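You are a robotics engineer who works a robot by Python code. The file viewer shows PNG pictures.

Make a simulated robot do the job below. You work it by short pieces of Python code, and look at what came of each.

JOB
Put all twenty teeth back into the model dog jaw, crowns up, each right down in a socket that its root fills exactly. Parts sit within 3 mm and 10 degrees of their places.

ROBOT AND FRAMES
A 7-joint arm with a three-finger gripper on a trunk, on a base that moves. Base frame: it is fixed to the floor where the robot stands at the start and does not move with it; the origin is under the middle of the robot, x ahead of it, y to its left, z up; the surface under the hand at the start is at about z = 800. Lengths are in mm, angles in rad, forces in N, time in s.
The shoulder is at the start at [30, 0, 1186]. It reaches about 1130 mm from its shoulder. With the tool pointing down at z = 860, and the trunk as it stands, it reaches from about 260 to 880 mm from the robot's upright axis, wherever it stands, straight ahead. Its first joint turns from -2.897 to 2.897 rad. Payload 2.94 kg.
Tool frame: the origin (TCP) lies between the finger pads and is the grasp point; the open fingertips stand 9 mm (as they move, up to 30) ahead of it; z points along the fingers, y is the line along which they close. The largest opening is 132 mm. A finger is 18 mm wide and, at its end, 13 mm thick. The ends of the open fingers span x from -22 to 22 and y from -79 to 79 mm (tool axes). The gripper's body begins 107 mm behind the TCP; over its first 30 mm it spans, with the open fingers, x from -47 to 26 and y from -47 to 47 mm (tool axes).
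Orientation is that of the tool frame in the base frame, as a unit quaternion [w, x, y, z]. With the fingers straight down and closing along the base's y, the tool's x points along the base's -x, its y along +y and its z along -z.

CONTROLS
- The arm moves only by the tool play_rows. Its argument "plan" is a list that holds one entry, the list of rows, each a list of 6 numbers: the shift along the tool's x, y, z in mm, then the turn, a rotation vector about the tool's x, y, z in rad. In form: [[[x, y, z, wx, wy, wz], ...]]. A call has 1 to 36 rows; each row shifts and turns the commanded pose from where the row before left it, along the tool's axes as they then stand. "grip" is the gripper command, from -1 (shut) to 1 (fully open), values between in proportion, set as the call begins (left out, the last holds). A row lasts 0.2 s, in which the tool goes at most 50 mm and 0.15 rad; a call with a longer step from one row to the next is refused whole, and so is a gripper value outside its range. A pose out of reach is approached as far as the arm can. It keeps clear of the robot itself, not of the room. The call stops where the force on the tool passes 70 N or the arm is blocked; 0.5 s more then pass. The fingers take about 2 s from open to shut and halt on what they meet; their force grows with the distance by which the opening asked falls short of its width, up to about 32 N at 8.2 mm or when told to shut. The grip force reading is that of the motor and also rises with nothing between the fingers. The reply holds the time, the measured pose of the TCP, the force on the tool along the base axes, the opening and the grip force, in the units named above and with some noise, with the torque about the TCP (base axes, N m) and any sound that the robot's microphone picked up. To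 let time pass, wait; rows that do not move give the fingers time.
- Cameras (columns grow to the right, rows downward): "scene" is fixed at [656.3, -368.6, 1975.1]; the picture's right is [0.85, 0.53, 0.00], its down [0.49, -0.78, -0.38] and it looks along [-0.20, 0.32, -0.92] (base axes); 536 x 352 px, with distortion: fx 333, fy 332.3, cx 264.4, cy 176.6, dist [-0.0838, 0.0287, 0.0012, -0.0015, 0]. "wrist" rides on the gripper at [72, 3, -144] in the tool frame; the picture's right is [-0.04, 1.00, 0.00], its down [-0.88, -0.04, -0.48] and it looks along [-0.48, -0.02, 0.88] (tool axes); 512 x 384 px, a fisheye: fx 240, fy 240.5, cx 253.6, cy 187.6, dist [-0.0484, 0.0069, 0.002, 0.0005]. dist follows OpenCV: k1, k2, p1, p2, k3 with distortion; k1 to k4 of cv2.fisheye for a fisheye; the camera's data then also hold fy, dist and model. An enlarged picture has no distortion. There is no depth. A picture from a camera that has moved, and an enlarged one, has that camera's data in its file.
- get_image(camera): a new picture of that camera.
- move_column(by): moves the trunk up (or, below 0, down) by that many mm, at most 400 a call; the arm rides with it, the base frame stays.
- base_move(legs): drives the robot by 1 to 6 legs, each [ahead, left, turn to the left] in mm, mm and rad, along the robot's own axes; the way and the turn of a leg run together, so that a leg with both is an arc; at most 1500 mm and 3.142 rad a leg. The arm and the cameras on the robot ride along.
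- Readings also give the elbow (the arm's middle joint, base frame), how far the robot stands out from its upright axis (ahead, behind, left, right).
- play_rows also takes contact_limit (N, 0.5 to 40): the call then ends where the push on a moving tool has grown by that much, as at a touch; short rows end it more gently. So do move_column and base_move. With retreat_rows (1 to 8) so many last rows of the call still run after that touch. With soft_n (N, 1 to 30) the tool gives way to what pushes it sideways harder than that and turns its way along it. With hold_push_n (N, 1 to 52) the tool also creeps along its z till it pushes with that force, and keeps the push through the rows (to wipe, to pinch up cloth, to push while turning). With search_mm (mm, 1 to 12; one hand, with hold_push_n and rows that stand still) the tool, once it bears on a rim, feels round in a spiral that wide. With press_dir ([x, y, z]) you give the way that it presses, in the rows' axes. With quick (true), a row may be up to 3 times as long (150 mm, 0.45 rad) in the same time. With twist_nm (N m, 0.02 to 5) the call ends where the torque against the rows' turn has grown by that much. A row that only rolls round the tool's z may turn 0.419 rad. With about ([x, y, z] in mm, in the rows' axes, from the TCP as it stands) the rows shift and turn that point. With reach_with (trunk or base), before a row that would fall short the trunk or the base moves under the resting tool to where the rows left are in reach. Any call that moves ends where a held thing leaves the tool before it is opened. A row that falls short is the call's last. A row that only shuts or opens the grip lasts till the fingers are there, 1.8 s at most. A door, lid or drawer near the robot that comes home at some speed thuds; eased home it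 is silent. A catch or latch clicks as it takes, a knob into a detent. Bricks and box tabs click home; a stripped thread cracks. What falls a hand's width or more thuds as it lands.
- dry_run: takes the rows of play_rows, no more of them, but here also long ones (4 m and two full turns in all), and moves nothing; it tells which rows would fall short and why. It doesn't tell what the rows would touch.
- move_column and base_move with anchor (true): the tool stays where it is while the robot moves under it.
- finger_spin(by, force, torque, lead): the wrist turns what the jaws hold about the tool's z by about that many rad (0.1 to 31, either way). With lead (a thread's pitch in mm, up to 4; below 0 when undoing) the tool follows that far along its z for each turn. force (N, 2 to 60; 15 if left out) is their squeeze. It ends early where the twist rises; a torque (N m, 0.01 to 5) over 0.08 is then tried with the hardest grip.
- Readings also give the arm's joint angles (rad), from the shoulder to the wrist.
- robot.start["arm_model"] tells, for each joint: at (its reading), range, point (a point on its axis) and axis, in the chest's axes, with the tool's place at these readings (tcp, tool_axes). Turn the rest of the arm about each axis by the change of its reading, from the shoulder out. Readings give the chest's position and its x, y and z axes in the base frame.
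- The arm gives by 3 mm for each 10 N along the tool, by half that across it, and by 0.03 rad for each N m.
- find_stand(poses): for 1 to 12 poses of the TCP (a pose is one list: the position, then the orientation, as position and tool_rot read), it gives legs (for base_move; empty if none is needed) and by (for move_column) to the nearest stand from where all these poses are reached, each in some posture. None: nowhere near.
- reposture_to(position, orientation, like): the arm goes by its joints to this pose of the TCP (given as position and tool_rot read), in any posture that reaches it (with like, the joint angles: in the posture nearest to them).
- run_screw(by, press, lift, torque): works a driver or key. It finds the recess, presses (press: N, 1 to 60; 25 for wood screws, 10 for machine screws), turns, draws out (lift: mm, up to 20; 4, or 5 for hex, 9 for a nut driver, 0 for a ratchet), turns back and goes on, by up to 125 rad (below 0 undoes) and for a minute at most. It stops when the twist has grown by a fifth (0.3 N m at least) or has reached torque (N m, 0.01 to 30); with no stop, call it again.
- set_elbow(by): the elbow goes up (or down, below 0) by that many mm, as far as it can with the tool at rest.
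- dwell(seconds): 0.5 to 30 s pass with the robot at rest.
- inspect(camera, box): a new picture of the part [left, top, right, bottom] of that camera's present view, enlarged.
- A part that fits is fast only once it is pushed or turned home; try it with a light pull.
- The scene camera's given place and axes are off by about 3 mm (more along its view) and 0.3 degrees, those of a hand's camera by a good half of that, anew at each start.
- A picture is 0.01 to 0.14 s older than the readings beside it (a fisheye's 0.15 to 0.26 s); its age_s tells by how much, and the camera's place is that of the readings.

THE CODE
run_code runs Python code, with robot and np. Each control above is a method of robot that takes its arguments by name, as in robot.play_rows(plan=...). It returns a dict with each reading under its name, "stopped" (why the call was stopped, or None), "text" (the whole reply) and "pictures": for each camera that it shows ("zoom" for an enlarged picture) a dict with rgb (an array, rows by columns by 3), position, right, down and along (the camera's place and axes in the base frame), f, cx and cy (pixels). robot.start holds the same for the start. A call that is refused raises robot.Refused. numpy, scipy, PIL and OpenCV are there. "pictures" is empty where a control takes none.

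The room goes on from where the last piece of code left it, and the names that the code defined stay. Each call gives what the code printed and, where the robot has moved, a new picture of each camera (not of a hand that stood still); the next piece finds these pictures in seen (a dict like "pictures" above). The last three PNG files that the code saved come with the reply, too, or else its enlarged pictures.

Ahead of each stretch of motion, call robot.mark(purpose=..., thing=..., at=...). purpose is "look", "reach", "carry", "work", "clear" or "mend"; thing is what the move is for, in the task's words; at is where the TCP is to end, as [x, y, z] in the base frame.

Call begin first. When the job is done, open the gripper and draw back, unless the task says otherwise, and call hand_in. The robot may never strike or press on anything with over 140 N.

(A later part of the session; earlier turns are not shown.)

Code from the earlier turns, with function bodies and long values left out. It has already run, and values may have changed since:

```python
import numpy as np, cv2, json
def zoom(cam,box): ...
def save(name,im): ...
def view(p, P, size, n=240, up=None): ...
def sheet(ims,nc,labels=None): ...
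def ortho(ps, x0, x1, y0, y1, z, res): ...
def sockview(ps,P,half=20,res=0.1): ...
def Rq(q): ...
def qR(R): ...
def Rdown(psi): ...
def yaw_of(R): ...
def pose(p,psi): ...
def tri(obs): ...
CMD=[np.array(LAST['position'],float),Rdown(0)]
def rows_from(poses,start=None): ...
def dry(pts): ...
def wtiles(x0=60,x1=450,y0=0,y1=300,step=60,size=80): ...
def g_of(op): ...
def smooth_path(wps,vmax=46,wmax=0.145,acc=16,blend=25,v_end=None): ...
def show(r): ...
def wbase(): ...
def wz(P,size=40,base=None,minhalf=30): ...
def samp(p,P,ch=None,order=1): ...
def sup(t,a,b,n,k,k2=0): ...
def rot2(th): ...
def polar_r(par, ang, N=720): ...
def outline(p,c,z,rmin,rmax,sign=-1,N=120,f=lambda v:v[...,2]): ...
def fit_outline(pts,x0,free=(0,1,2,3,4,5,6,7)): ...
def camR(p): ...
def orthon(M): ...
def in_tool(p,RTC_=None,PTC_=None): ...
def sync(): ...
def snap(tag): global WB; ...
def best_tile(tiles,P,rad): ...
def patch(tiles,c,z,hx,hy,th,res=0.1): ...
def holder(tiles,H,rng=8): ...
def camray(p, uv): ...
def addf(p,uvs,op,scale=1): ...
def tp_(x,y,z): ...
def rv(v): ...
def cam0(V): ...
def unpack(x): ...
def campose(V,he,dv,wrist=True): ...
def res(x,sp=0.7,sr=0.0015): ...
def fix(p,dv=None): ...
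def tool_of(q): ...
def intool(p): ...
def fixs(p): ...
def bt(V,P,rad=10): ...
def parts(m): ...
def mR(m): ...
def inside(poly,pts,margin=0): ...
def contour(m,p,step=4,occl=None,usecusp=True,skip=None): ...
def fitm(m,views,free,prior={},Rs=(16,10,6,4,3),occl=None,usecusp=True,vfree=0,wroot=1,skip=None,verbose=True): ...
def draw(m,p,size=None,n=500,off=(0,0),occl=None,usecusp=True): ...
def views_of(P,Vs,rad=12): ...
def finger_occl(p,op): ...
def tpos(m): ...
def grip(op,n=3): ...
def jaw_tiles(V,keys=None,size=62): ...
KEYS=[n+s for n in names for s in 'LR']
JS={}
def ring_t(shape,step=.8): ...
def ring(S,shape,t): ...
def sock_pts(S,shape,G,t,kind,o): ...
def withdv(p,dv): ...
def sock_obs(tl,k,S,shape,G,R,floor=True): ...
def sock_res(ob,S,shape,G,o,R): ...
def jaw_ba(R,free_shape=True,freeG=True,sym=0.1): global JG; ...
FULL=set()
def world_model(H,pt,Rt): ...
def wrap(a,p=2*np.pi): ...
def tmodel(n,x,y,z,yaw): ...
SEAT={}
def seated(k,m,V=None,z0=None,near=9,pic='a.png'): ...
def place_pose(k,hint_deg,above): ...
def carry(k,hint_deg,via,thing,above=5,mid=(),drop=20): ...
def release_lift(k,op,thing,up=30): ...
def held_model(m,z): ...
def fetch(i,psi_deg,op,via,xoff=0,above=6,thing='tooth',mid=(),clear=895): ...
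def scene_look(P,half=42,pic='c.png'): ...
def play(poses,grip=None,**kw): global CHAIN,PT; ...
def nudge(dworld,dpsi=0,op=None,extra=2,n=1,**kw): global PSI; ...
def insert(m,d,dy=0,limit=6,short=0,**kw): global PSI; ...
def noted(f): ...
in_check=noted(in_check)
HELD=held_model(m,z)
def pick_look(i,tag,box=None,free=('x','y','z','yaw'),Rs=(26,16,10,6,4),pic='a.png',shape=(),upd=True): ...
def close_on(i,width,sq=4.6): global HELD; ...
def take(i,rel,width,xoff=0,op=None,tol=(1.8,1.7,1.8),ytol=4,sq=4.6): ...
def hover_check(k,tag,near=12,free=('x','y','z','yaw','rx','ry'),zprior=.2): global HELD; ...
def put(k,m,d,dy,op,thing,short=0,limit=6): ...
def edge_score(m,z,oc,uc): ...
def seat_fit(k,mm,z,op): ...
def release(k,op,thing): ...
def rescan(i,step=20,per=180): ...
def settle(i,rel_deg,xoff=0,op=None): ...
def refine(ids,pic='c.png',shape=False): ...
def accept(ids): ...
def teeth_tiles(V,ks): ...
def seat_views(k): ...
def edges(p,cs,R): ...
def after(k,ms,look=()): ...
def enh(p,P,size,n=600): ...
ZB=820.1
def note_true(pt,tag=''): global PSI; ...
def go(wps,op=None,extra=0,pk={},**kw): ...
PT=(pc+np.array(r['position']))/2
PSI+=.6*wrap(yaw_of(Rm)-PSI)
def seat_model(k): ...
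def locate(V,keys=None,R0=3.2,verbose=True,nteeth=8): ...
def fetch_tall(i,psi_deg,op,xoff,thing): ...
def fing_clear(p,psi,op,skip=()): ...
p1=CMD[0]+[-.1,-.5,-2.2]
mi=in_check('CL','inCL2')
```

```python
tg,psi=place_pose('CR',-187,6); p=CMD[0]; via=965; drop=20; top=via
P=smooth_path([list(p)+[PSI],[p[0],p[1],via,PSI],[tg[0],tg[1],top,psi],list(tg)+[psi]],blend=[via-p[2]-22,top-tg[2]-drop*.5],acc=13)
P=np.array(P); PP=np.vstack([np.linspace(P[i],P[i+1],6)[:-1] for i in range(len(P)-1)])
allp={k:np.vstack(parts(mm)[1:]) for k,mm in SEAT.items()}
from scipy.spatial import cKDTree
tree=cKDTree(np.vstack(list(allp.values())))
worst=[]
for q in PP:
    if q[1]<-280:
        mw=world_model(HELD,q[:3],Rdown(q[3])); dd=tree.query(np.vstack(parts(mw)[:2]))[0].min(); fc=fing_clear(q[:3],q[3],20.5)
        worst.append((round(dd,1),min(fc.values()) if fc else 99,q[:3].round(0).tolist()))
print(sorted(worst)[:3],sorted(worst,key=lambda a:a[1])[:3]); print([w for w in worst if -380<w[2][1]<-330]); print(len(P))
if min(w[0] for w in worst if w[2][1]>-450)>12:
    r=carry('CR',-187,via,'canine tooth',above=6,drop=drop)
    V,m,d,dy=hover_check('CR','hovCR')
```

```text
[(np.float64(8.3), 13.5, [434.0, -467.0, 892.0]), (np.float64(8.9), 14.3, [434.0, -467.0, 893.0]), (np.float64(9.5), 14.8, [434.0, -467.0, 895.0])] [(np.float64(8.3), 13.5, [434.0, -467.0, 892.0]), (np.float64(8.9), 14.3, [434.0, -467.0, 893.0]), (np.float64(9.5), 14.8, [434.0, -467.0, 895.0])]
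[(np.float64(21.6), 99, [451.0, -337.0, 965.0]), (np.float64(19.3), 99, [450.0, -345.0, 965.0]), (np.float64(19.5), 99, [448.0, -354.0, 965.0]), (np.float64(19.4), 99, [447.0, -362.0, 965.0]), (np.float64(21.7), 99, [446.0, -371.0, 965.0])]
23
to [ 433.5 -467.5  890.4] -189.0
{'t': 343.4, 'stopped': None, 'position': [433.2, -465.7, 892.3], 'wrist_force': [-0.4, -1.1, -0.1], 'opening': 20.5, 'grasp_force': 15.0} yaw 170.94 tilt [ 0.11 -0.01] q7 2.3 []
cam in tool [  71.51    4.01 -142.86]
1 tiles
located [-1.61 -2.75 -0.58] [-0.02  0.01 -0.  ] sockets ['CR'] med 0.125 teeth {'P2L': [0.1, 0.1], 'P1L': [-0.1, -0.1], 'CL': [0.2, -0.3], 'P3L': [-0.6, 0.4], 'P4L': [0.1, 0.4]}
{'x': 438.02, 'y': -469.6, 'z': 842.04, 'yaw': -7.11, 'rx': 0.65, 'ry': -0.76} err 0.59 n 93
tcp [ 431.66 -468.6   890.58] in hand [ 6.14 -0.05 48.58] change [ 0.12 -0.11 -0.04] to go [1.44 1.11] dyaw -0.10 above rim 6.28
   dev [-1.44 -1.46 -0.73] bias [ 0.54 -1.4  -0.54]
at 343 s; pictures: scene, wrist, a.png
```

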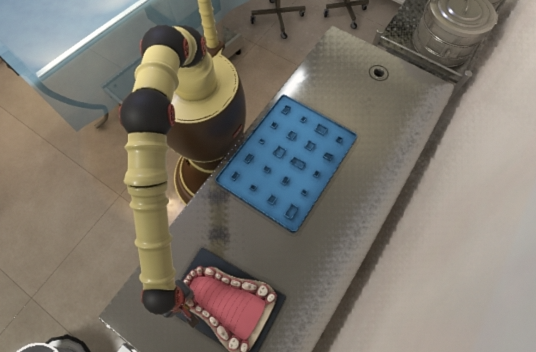

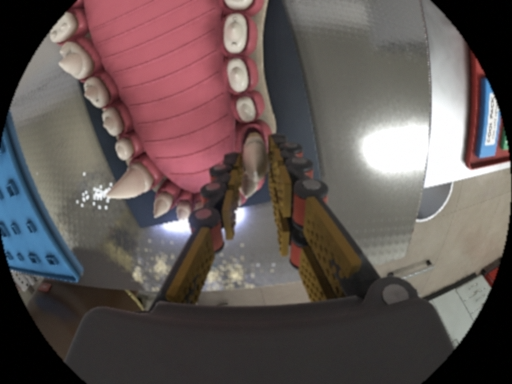

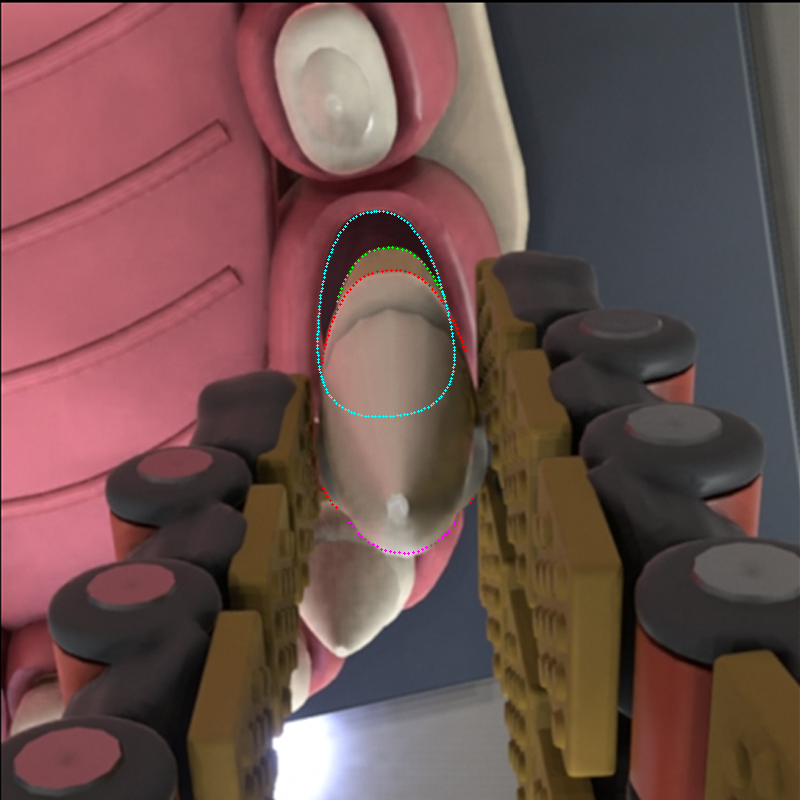

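```python
ms=put('CR',m,d,dy*.7,36,'canine tooth',limit=7)
if ms is not None:
    print(tpos(ms)); print(after('CR',ms,['P1R','P2R','CL','P1L','I3L']))
```

```text
{'t': 345.7, 'stopped': None, 'position': [433.0, -466.8, 870.4], 'wrist_force': [2.5, -1.7, 0.3], 'opening': 20.5, 'grasp_force': 15.5} yaw 170.82 tilt [ 0.44 -0.27] q7 2.299 []
aim z 868.6 mean force [2.73, -2.24, 0.72]
cam in tool [  72.54    3.24 -142.99]
15 tiles
located [-1.57 -1.19 -0.13] [-0.01  0.01  0.  ] sockets ['CR'] med 0.461 teeth {'P2R': [0.1, -0.0], 'P1R': [-0.1, -0.1], 'P3R': [-0.2, -0.0], 'P2L': [0.5, 0.3], 'P1L': [0.0, 0.0], 'CL': [0.3, -0.3], 'P3L': [-0.1, 0.5]}
{'x': 439.14, 'y': -468.26, 'z': 820.99} err 0.42 n 93
tcp [ 432.52 -467.15  869.38] bottom z 820.99 off [-0.31  0.24] slip [ 0.04  0.01 -0.12]
   dev [-1.06 -0.27  0.36] bias [ 0.37 -1.44 -0.49]
{'t': 346.9, 'stopped': None, 'position': [432.4, -465.7, 870.1], 'wrist_force': [-0.4, -0.1, 0.2], 'opening': 36.5, 'grasp_force': 0.1} yaw 170.83 tilt [-0.35 -0.09] q7 2.309 []
cam in tool [  72.71    4.68 -141.51]
15 tiles
located [-1.71  0.42  1.44] [-0.    0.01  0.  ] sockets [] med -1.000 teeth {'P2R': [0.1, -0.0], 'P3R': [-0.2, 0.0], 'P1R': [-0.0, -0.1], 'P2L': [0.4, 0.1], 'P1L': [-0.0, -0.1], 'P3L': [-0.2, 0.4], 'CL': [0.2, -0.2]}
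{'x': 439.45, 'y': -468.51, 'z': 821.8, 'yaw': -7.26} err 1.20 n 110
   dev [-1.81  0.63  0.18] bias [ 0.11 -1.35 -0.46]
[ 439.45076473 -468.50950786  821.79666276]
True
at 347 s; pictures: scene, wrist, a.png, c.png
```

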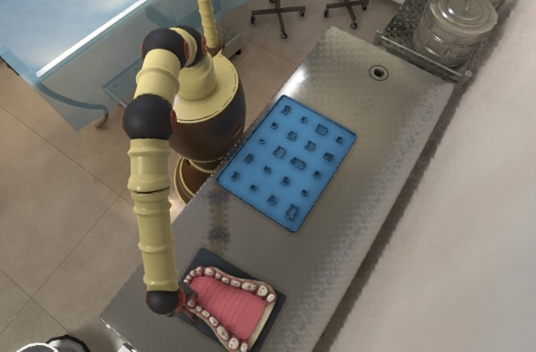

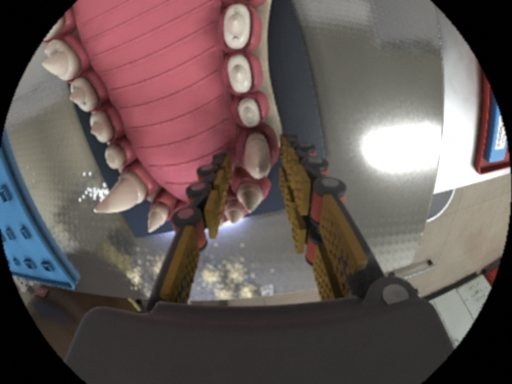

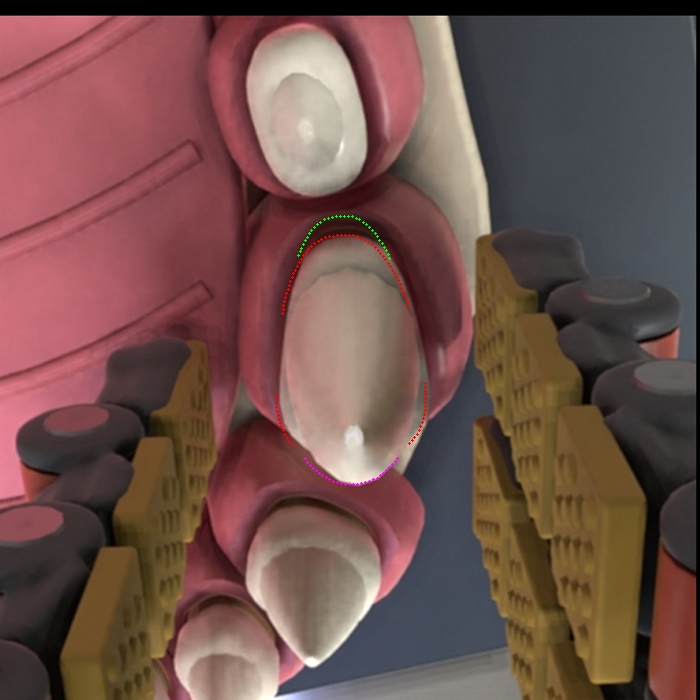

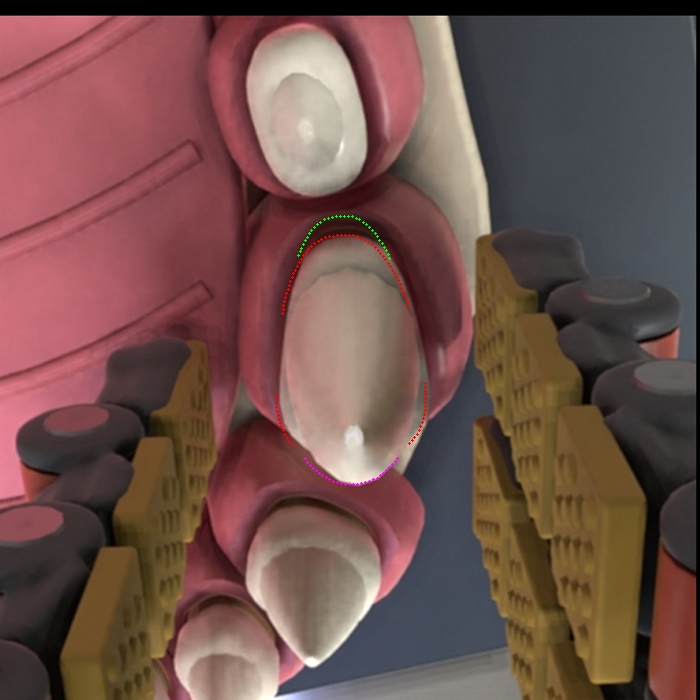

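```python
p=CMD[0].copy()
tgt=[450,-430,1030]
robot.mark(purpose='clear',thing='canine tooth',at=tgt)
r=go([[p[0],p[1],965,PSI],tgt+[PSI]],op=132,extra=2,pk=dict(blend=[30],acc=14))
```

```text
{'t': 348.9, 'stopped': None, 'position': [449.9, -428.8, 1031.0], 'wrist_force': [0.1, -0.2, -0.2], 'opening': 132.2, 'grasp_force': 0.1} yaw 170.71 tilt [ 0.11 -0.01] q7 2.353 []
at 349 s; pictures: scene, wrist
```

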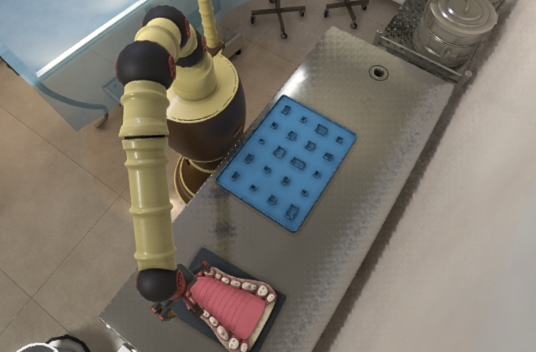

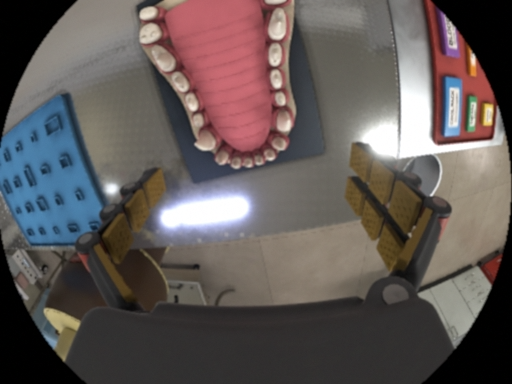

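```python
V=snap('final'); V['tiles']=[zoom('wrist',[130,0,320,190])]
save('a.png',cv2.resize(V['tiles'][0]['rgb'],(1000,1000),interpolation=cv2.INTER_CUBIC))
try:
    locate(V,nteeth=16)
except Exception as e: print('loc',e); V['dv']=np.zeros(6)
teeth_tiles(V,list(SEAT))
print(len(SEAT),sorted(FULL))
for k in KEYS:
    vs=seat_views(k)
    vs=[v for v in vs][-6:]
    m0=seat_model(k)
    try:
        m=fitm(m0,[v[1] for v in vs],['x','y','z'],occl=[v[2] for v in vs],Rs=(8,5,3),prior=dict(x=.3,y=.3,z=5),wroot=0,usecusp=False,verbose=False)
        print(k,'z %.1f'%m['z'],'off',(tpos(m)[:2]-JS[k][:2]).round(1),'err %.2f'%m['_e'],[v[0] for v in vs])
    except Exception as e: print(k,'ERR',e)
z=scene_look([505,-405,845],half=150,pic='b.png')
```

```text
cam in tool [  72.02    3.04 -143.56]
located [-0.64 -1.52  0.46] [-0.01  0.   -0.01] sockets [] med -1.000 teeth {'P2R': [0.2, 0.1], 'P3R': [-0.1, 0.3], 'P1R': [0.0, -0.0], 'P4R': [0.2, 0.2], 'CR': [-0.1, -0.6], 'P2L': [0.3, -0.1], 'P3L': [-0.3, 0.1], 'P1L': [-0.1, -0.1], 'P4L': [0.4, -0.1], 'M1L': [-0.4, 0.2]}
20 ['CL', 'CR', 'I1L', 'I1R', 'I2L', 'I2R', 'I3L', 'I3R', 'M1L', 'M1R', 'M2L', 'M2R', 'P1L', 'P1R', 'P2L', 'P2R', 'P3L', 'P3R', 'P4L', 'P4R']
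I1L z 820.6 off [ 0.3 -0.2] err 0.62 ['inCL', 'inCL2', 'relCL', 'inCR', 'relCR', 'final']
I1R z 820.1 off [-0.  -0.3] err 0.57 ['inCL2', 'relCL', 'hovCR', 'inCR', 'relCR', 'final']
I2L z 820.7 off [-0.2 -0.2] err 0.83 ['inCL', 'inCL2', 'relCL', 'inCR', 'relCR', 'final']
I2R z 820.8 off [-0.  -0.6] err 0.54 ['inCL2', 'relCL', 'hovCR', 'inCR', 'relCR', 'final']
I3L z 821.1 off [0.1 0.2] err 0.70 ['inCL', 'inCL2', 'relCL', 'inCR', 'relCR', 'final']
I3R z 820.8 off [ 0.1 -0.3] err 0.59 ['inCL2', 'relCL', 'hovCR', 'inCR', 'relCR', 'final']
CL z 820.3 off [0.  0.1] err 0.31 ['relCL', 'hovCR', 'inCR', 'relCR', 'final']
CR z 821.3 off [-0.1 -0.6] err 0.65 ['relCR', 'final']
P1L z 820.8 off [-0. -0.] err 0.42 ['inCL2', 'relCL', 'hovCR', 'inCR', 'relCR', 'final']
P1R z 820.6 off [-0.1 -0.1] err 0.73 ['inCL2', 'relCL', 'hovCR', 'inCR', 'relCR', 'final']
P2L z 821.1 off [ 0.4 -0.1] err 0.49 ['relM2R', 'relP4L', 'hovCR', 'inCR', 'relCR', 'final']
P2R z 820.6 off [0.1 0. ] err 0.76 ['inCL2', 'relCL', 'hovCR', 'inCR', 'relCR', 'final']
P3L z 821.1 off [-0.1  0.2] err 0.56 ['inM1L', 'relM1L', 'hovCR', 'inCR', 'relCR', 'final']
P3R z 820.8 off [-0.2  0. ] err 0.78 ['inM1L', 'relM1L', 'hovCR', 'inCR', 'relCR', 'final']
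P4L z 821.2 off [ 0.5 -0.1] err 0.55 ['inM1L', 'relM1L', 'hovCR', 'inCR', 'relCR', 'final']
P4R z 821.0 off [0.  0.1] err 0.48 ['relM1R', 'relP4L', 'hovM1L', 'inM1L', 'relM1L', 'final']
M1L z 820.8 off [-0.1  0.2] err 0.64 ['relM1L', 'inCR', 'relCR', 'final']
M1R z 820.7 off [-0.2 -0.2] err 0.61 ['relM1R', 'relP4L', 'hovM1L', 'inM1L', 'relM1L', 'final']
M2L z 821.0 off [0.  0.3] err 0.64 ['hovM1R', 'relM1R', 'relP4L', 'hovM1L', 'relM1L', 'final']
M2R z 820.9 off [-0.1  0.2] err 0.41 ['hovM1R', 'relM1R', 'relP4L', 'hovM1L', 'inM1L', 'relM1L']
at 349 s; pictures: a.png, b.png
```

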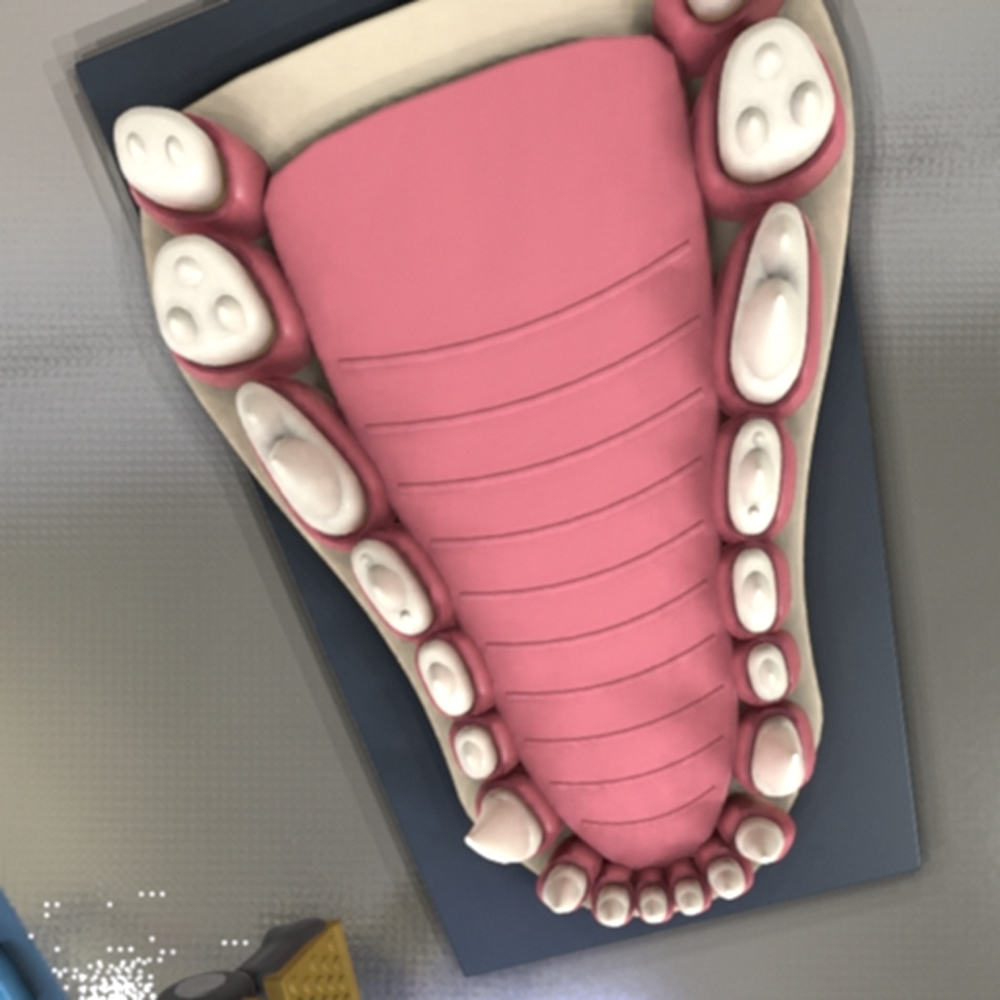

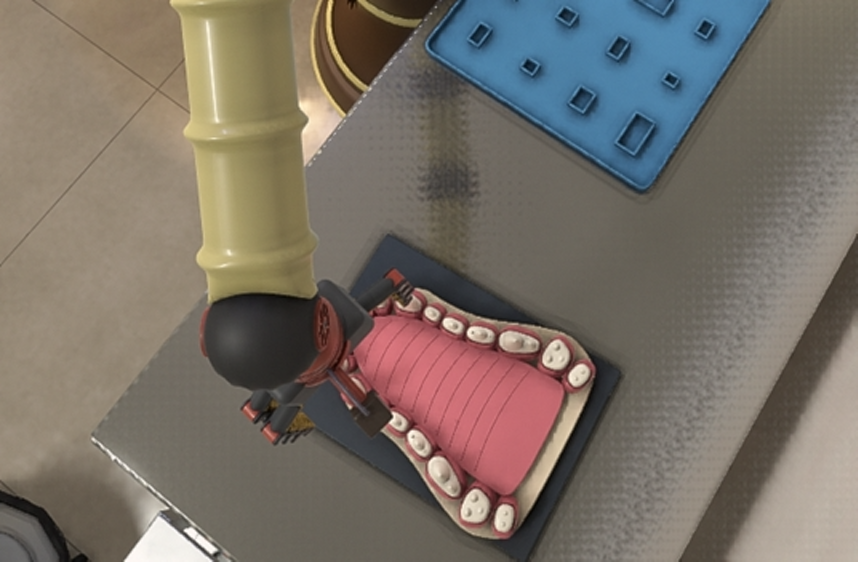

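Request:
hand_in()

```text
Handed in.
```

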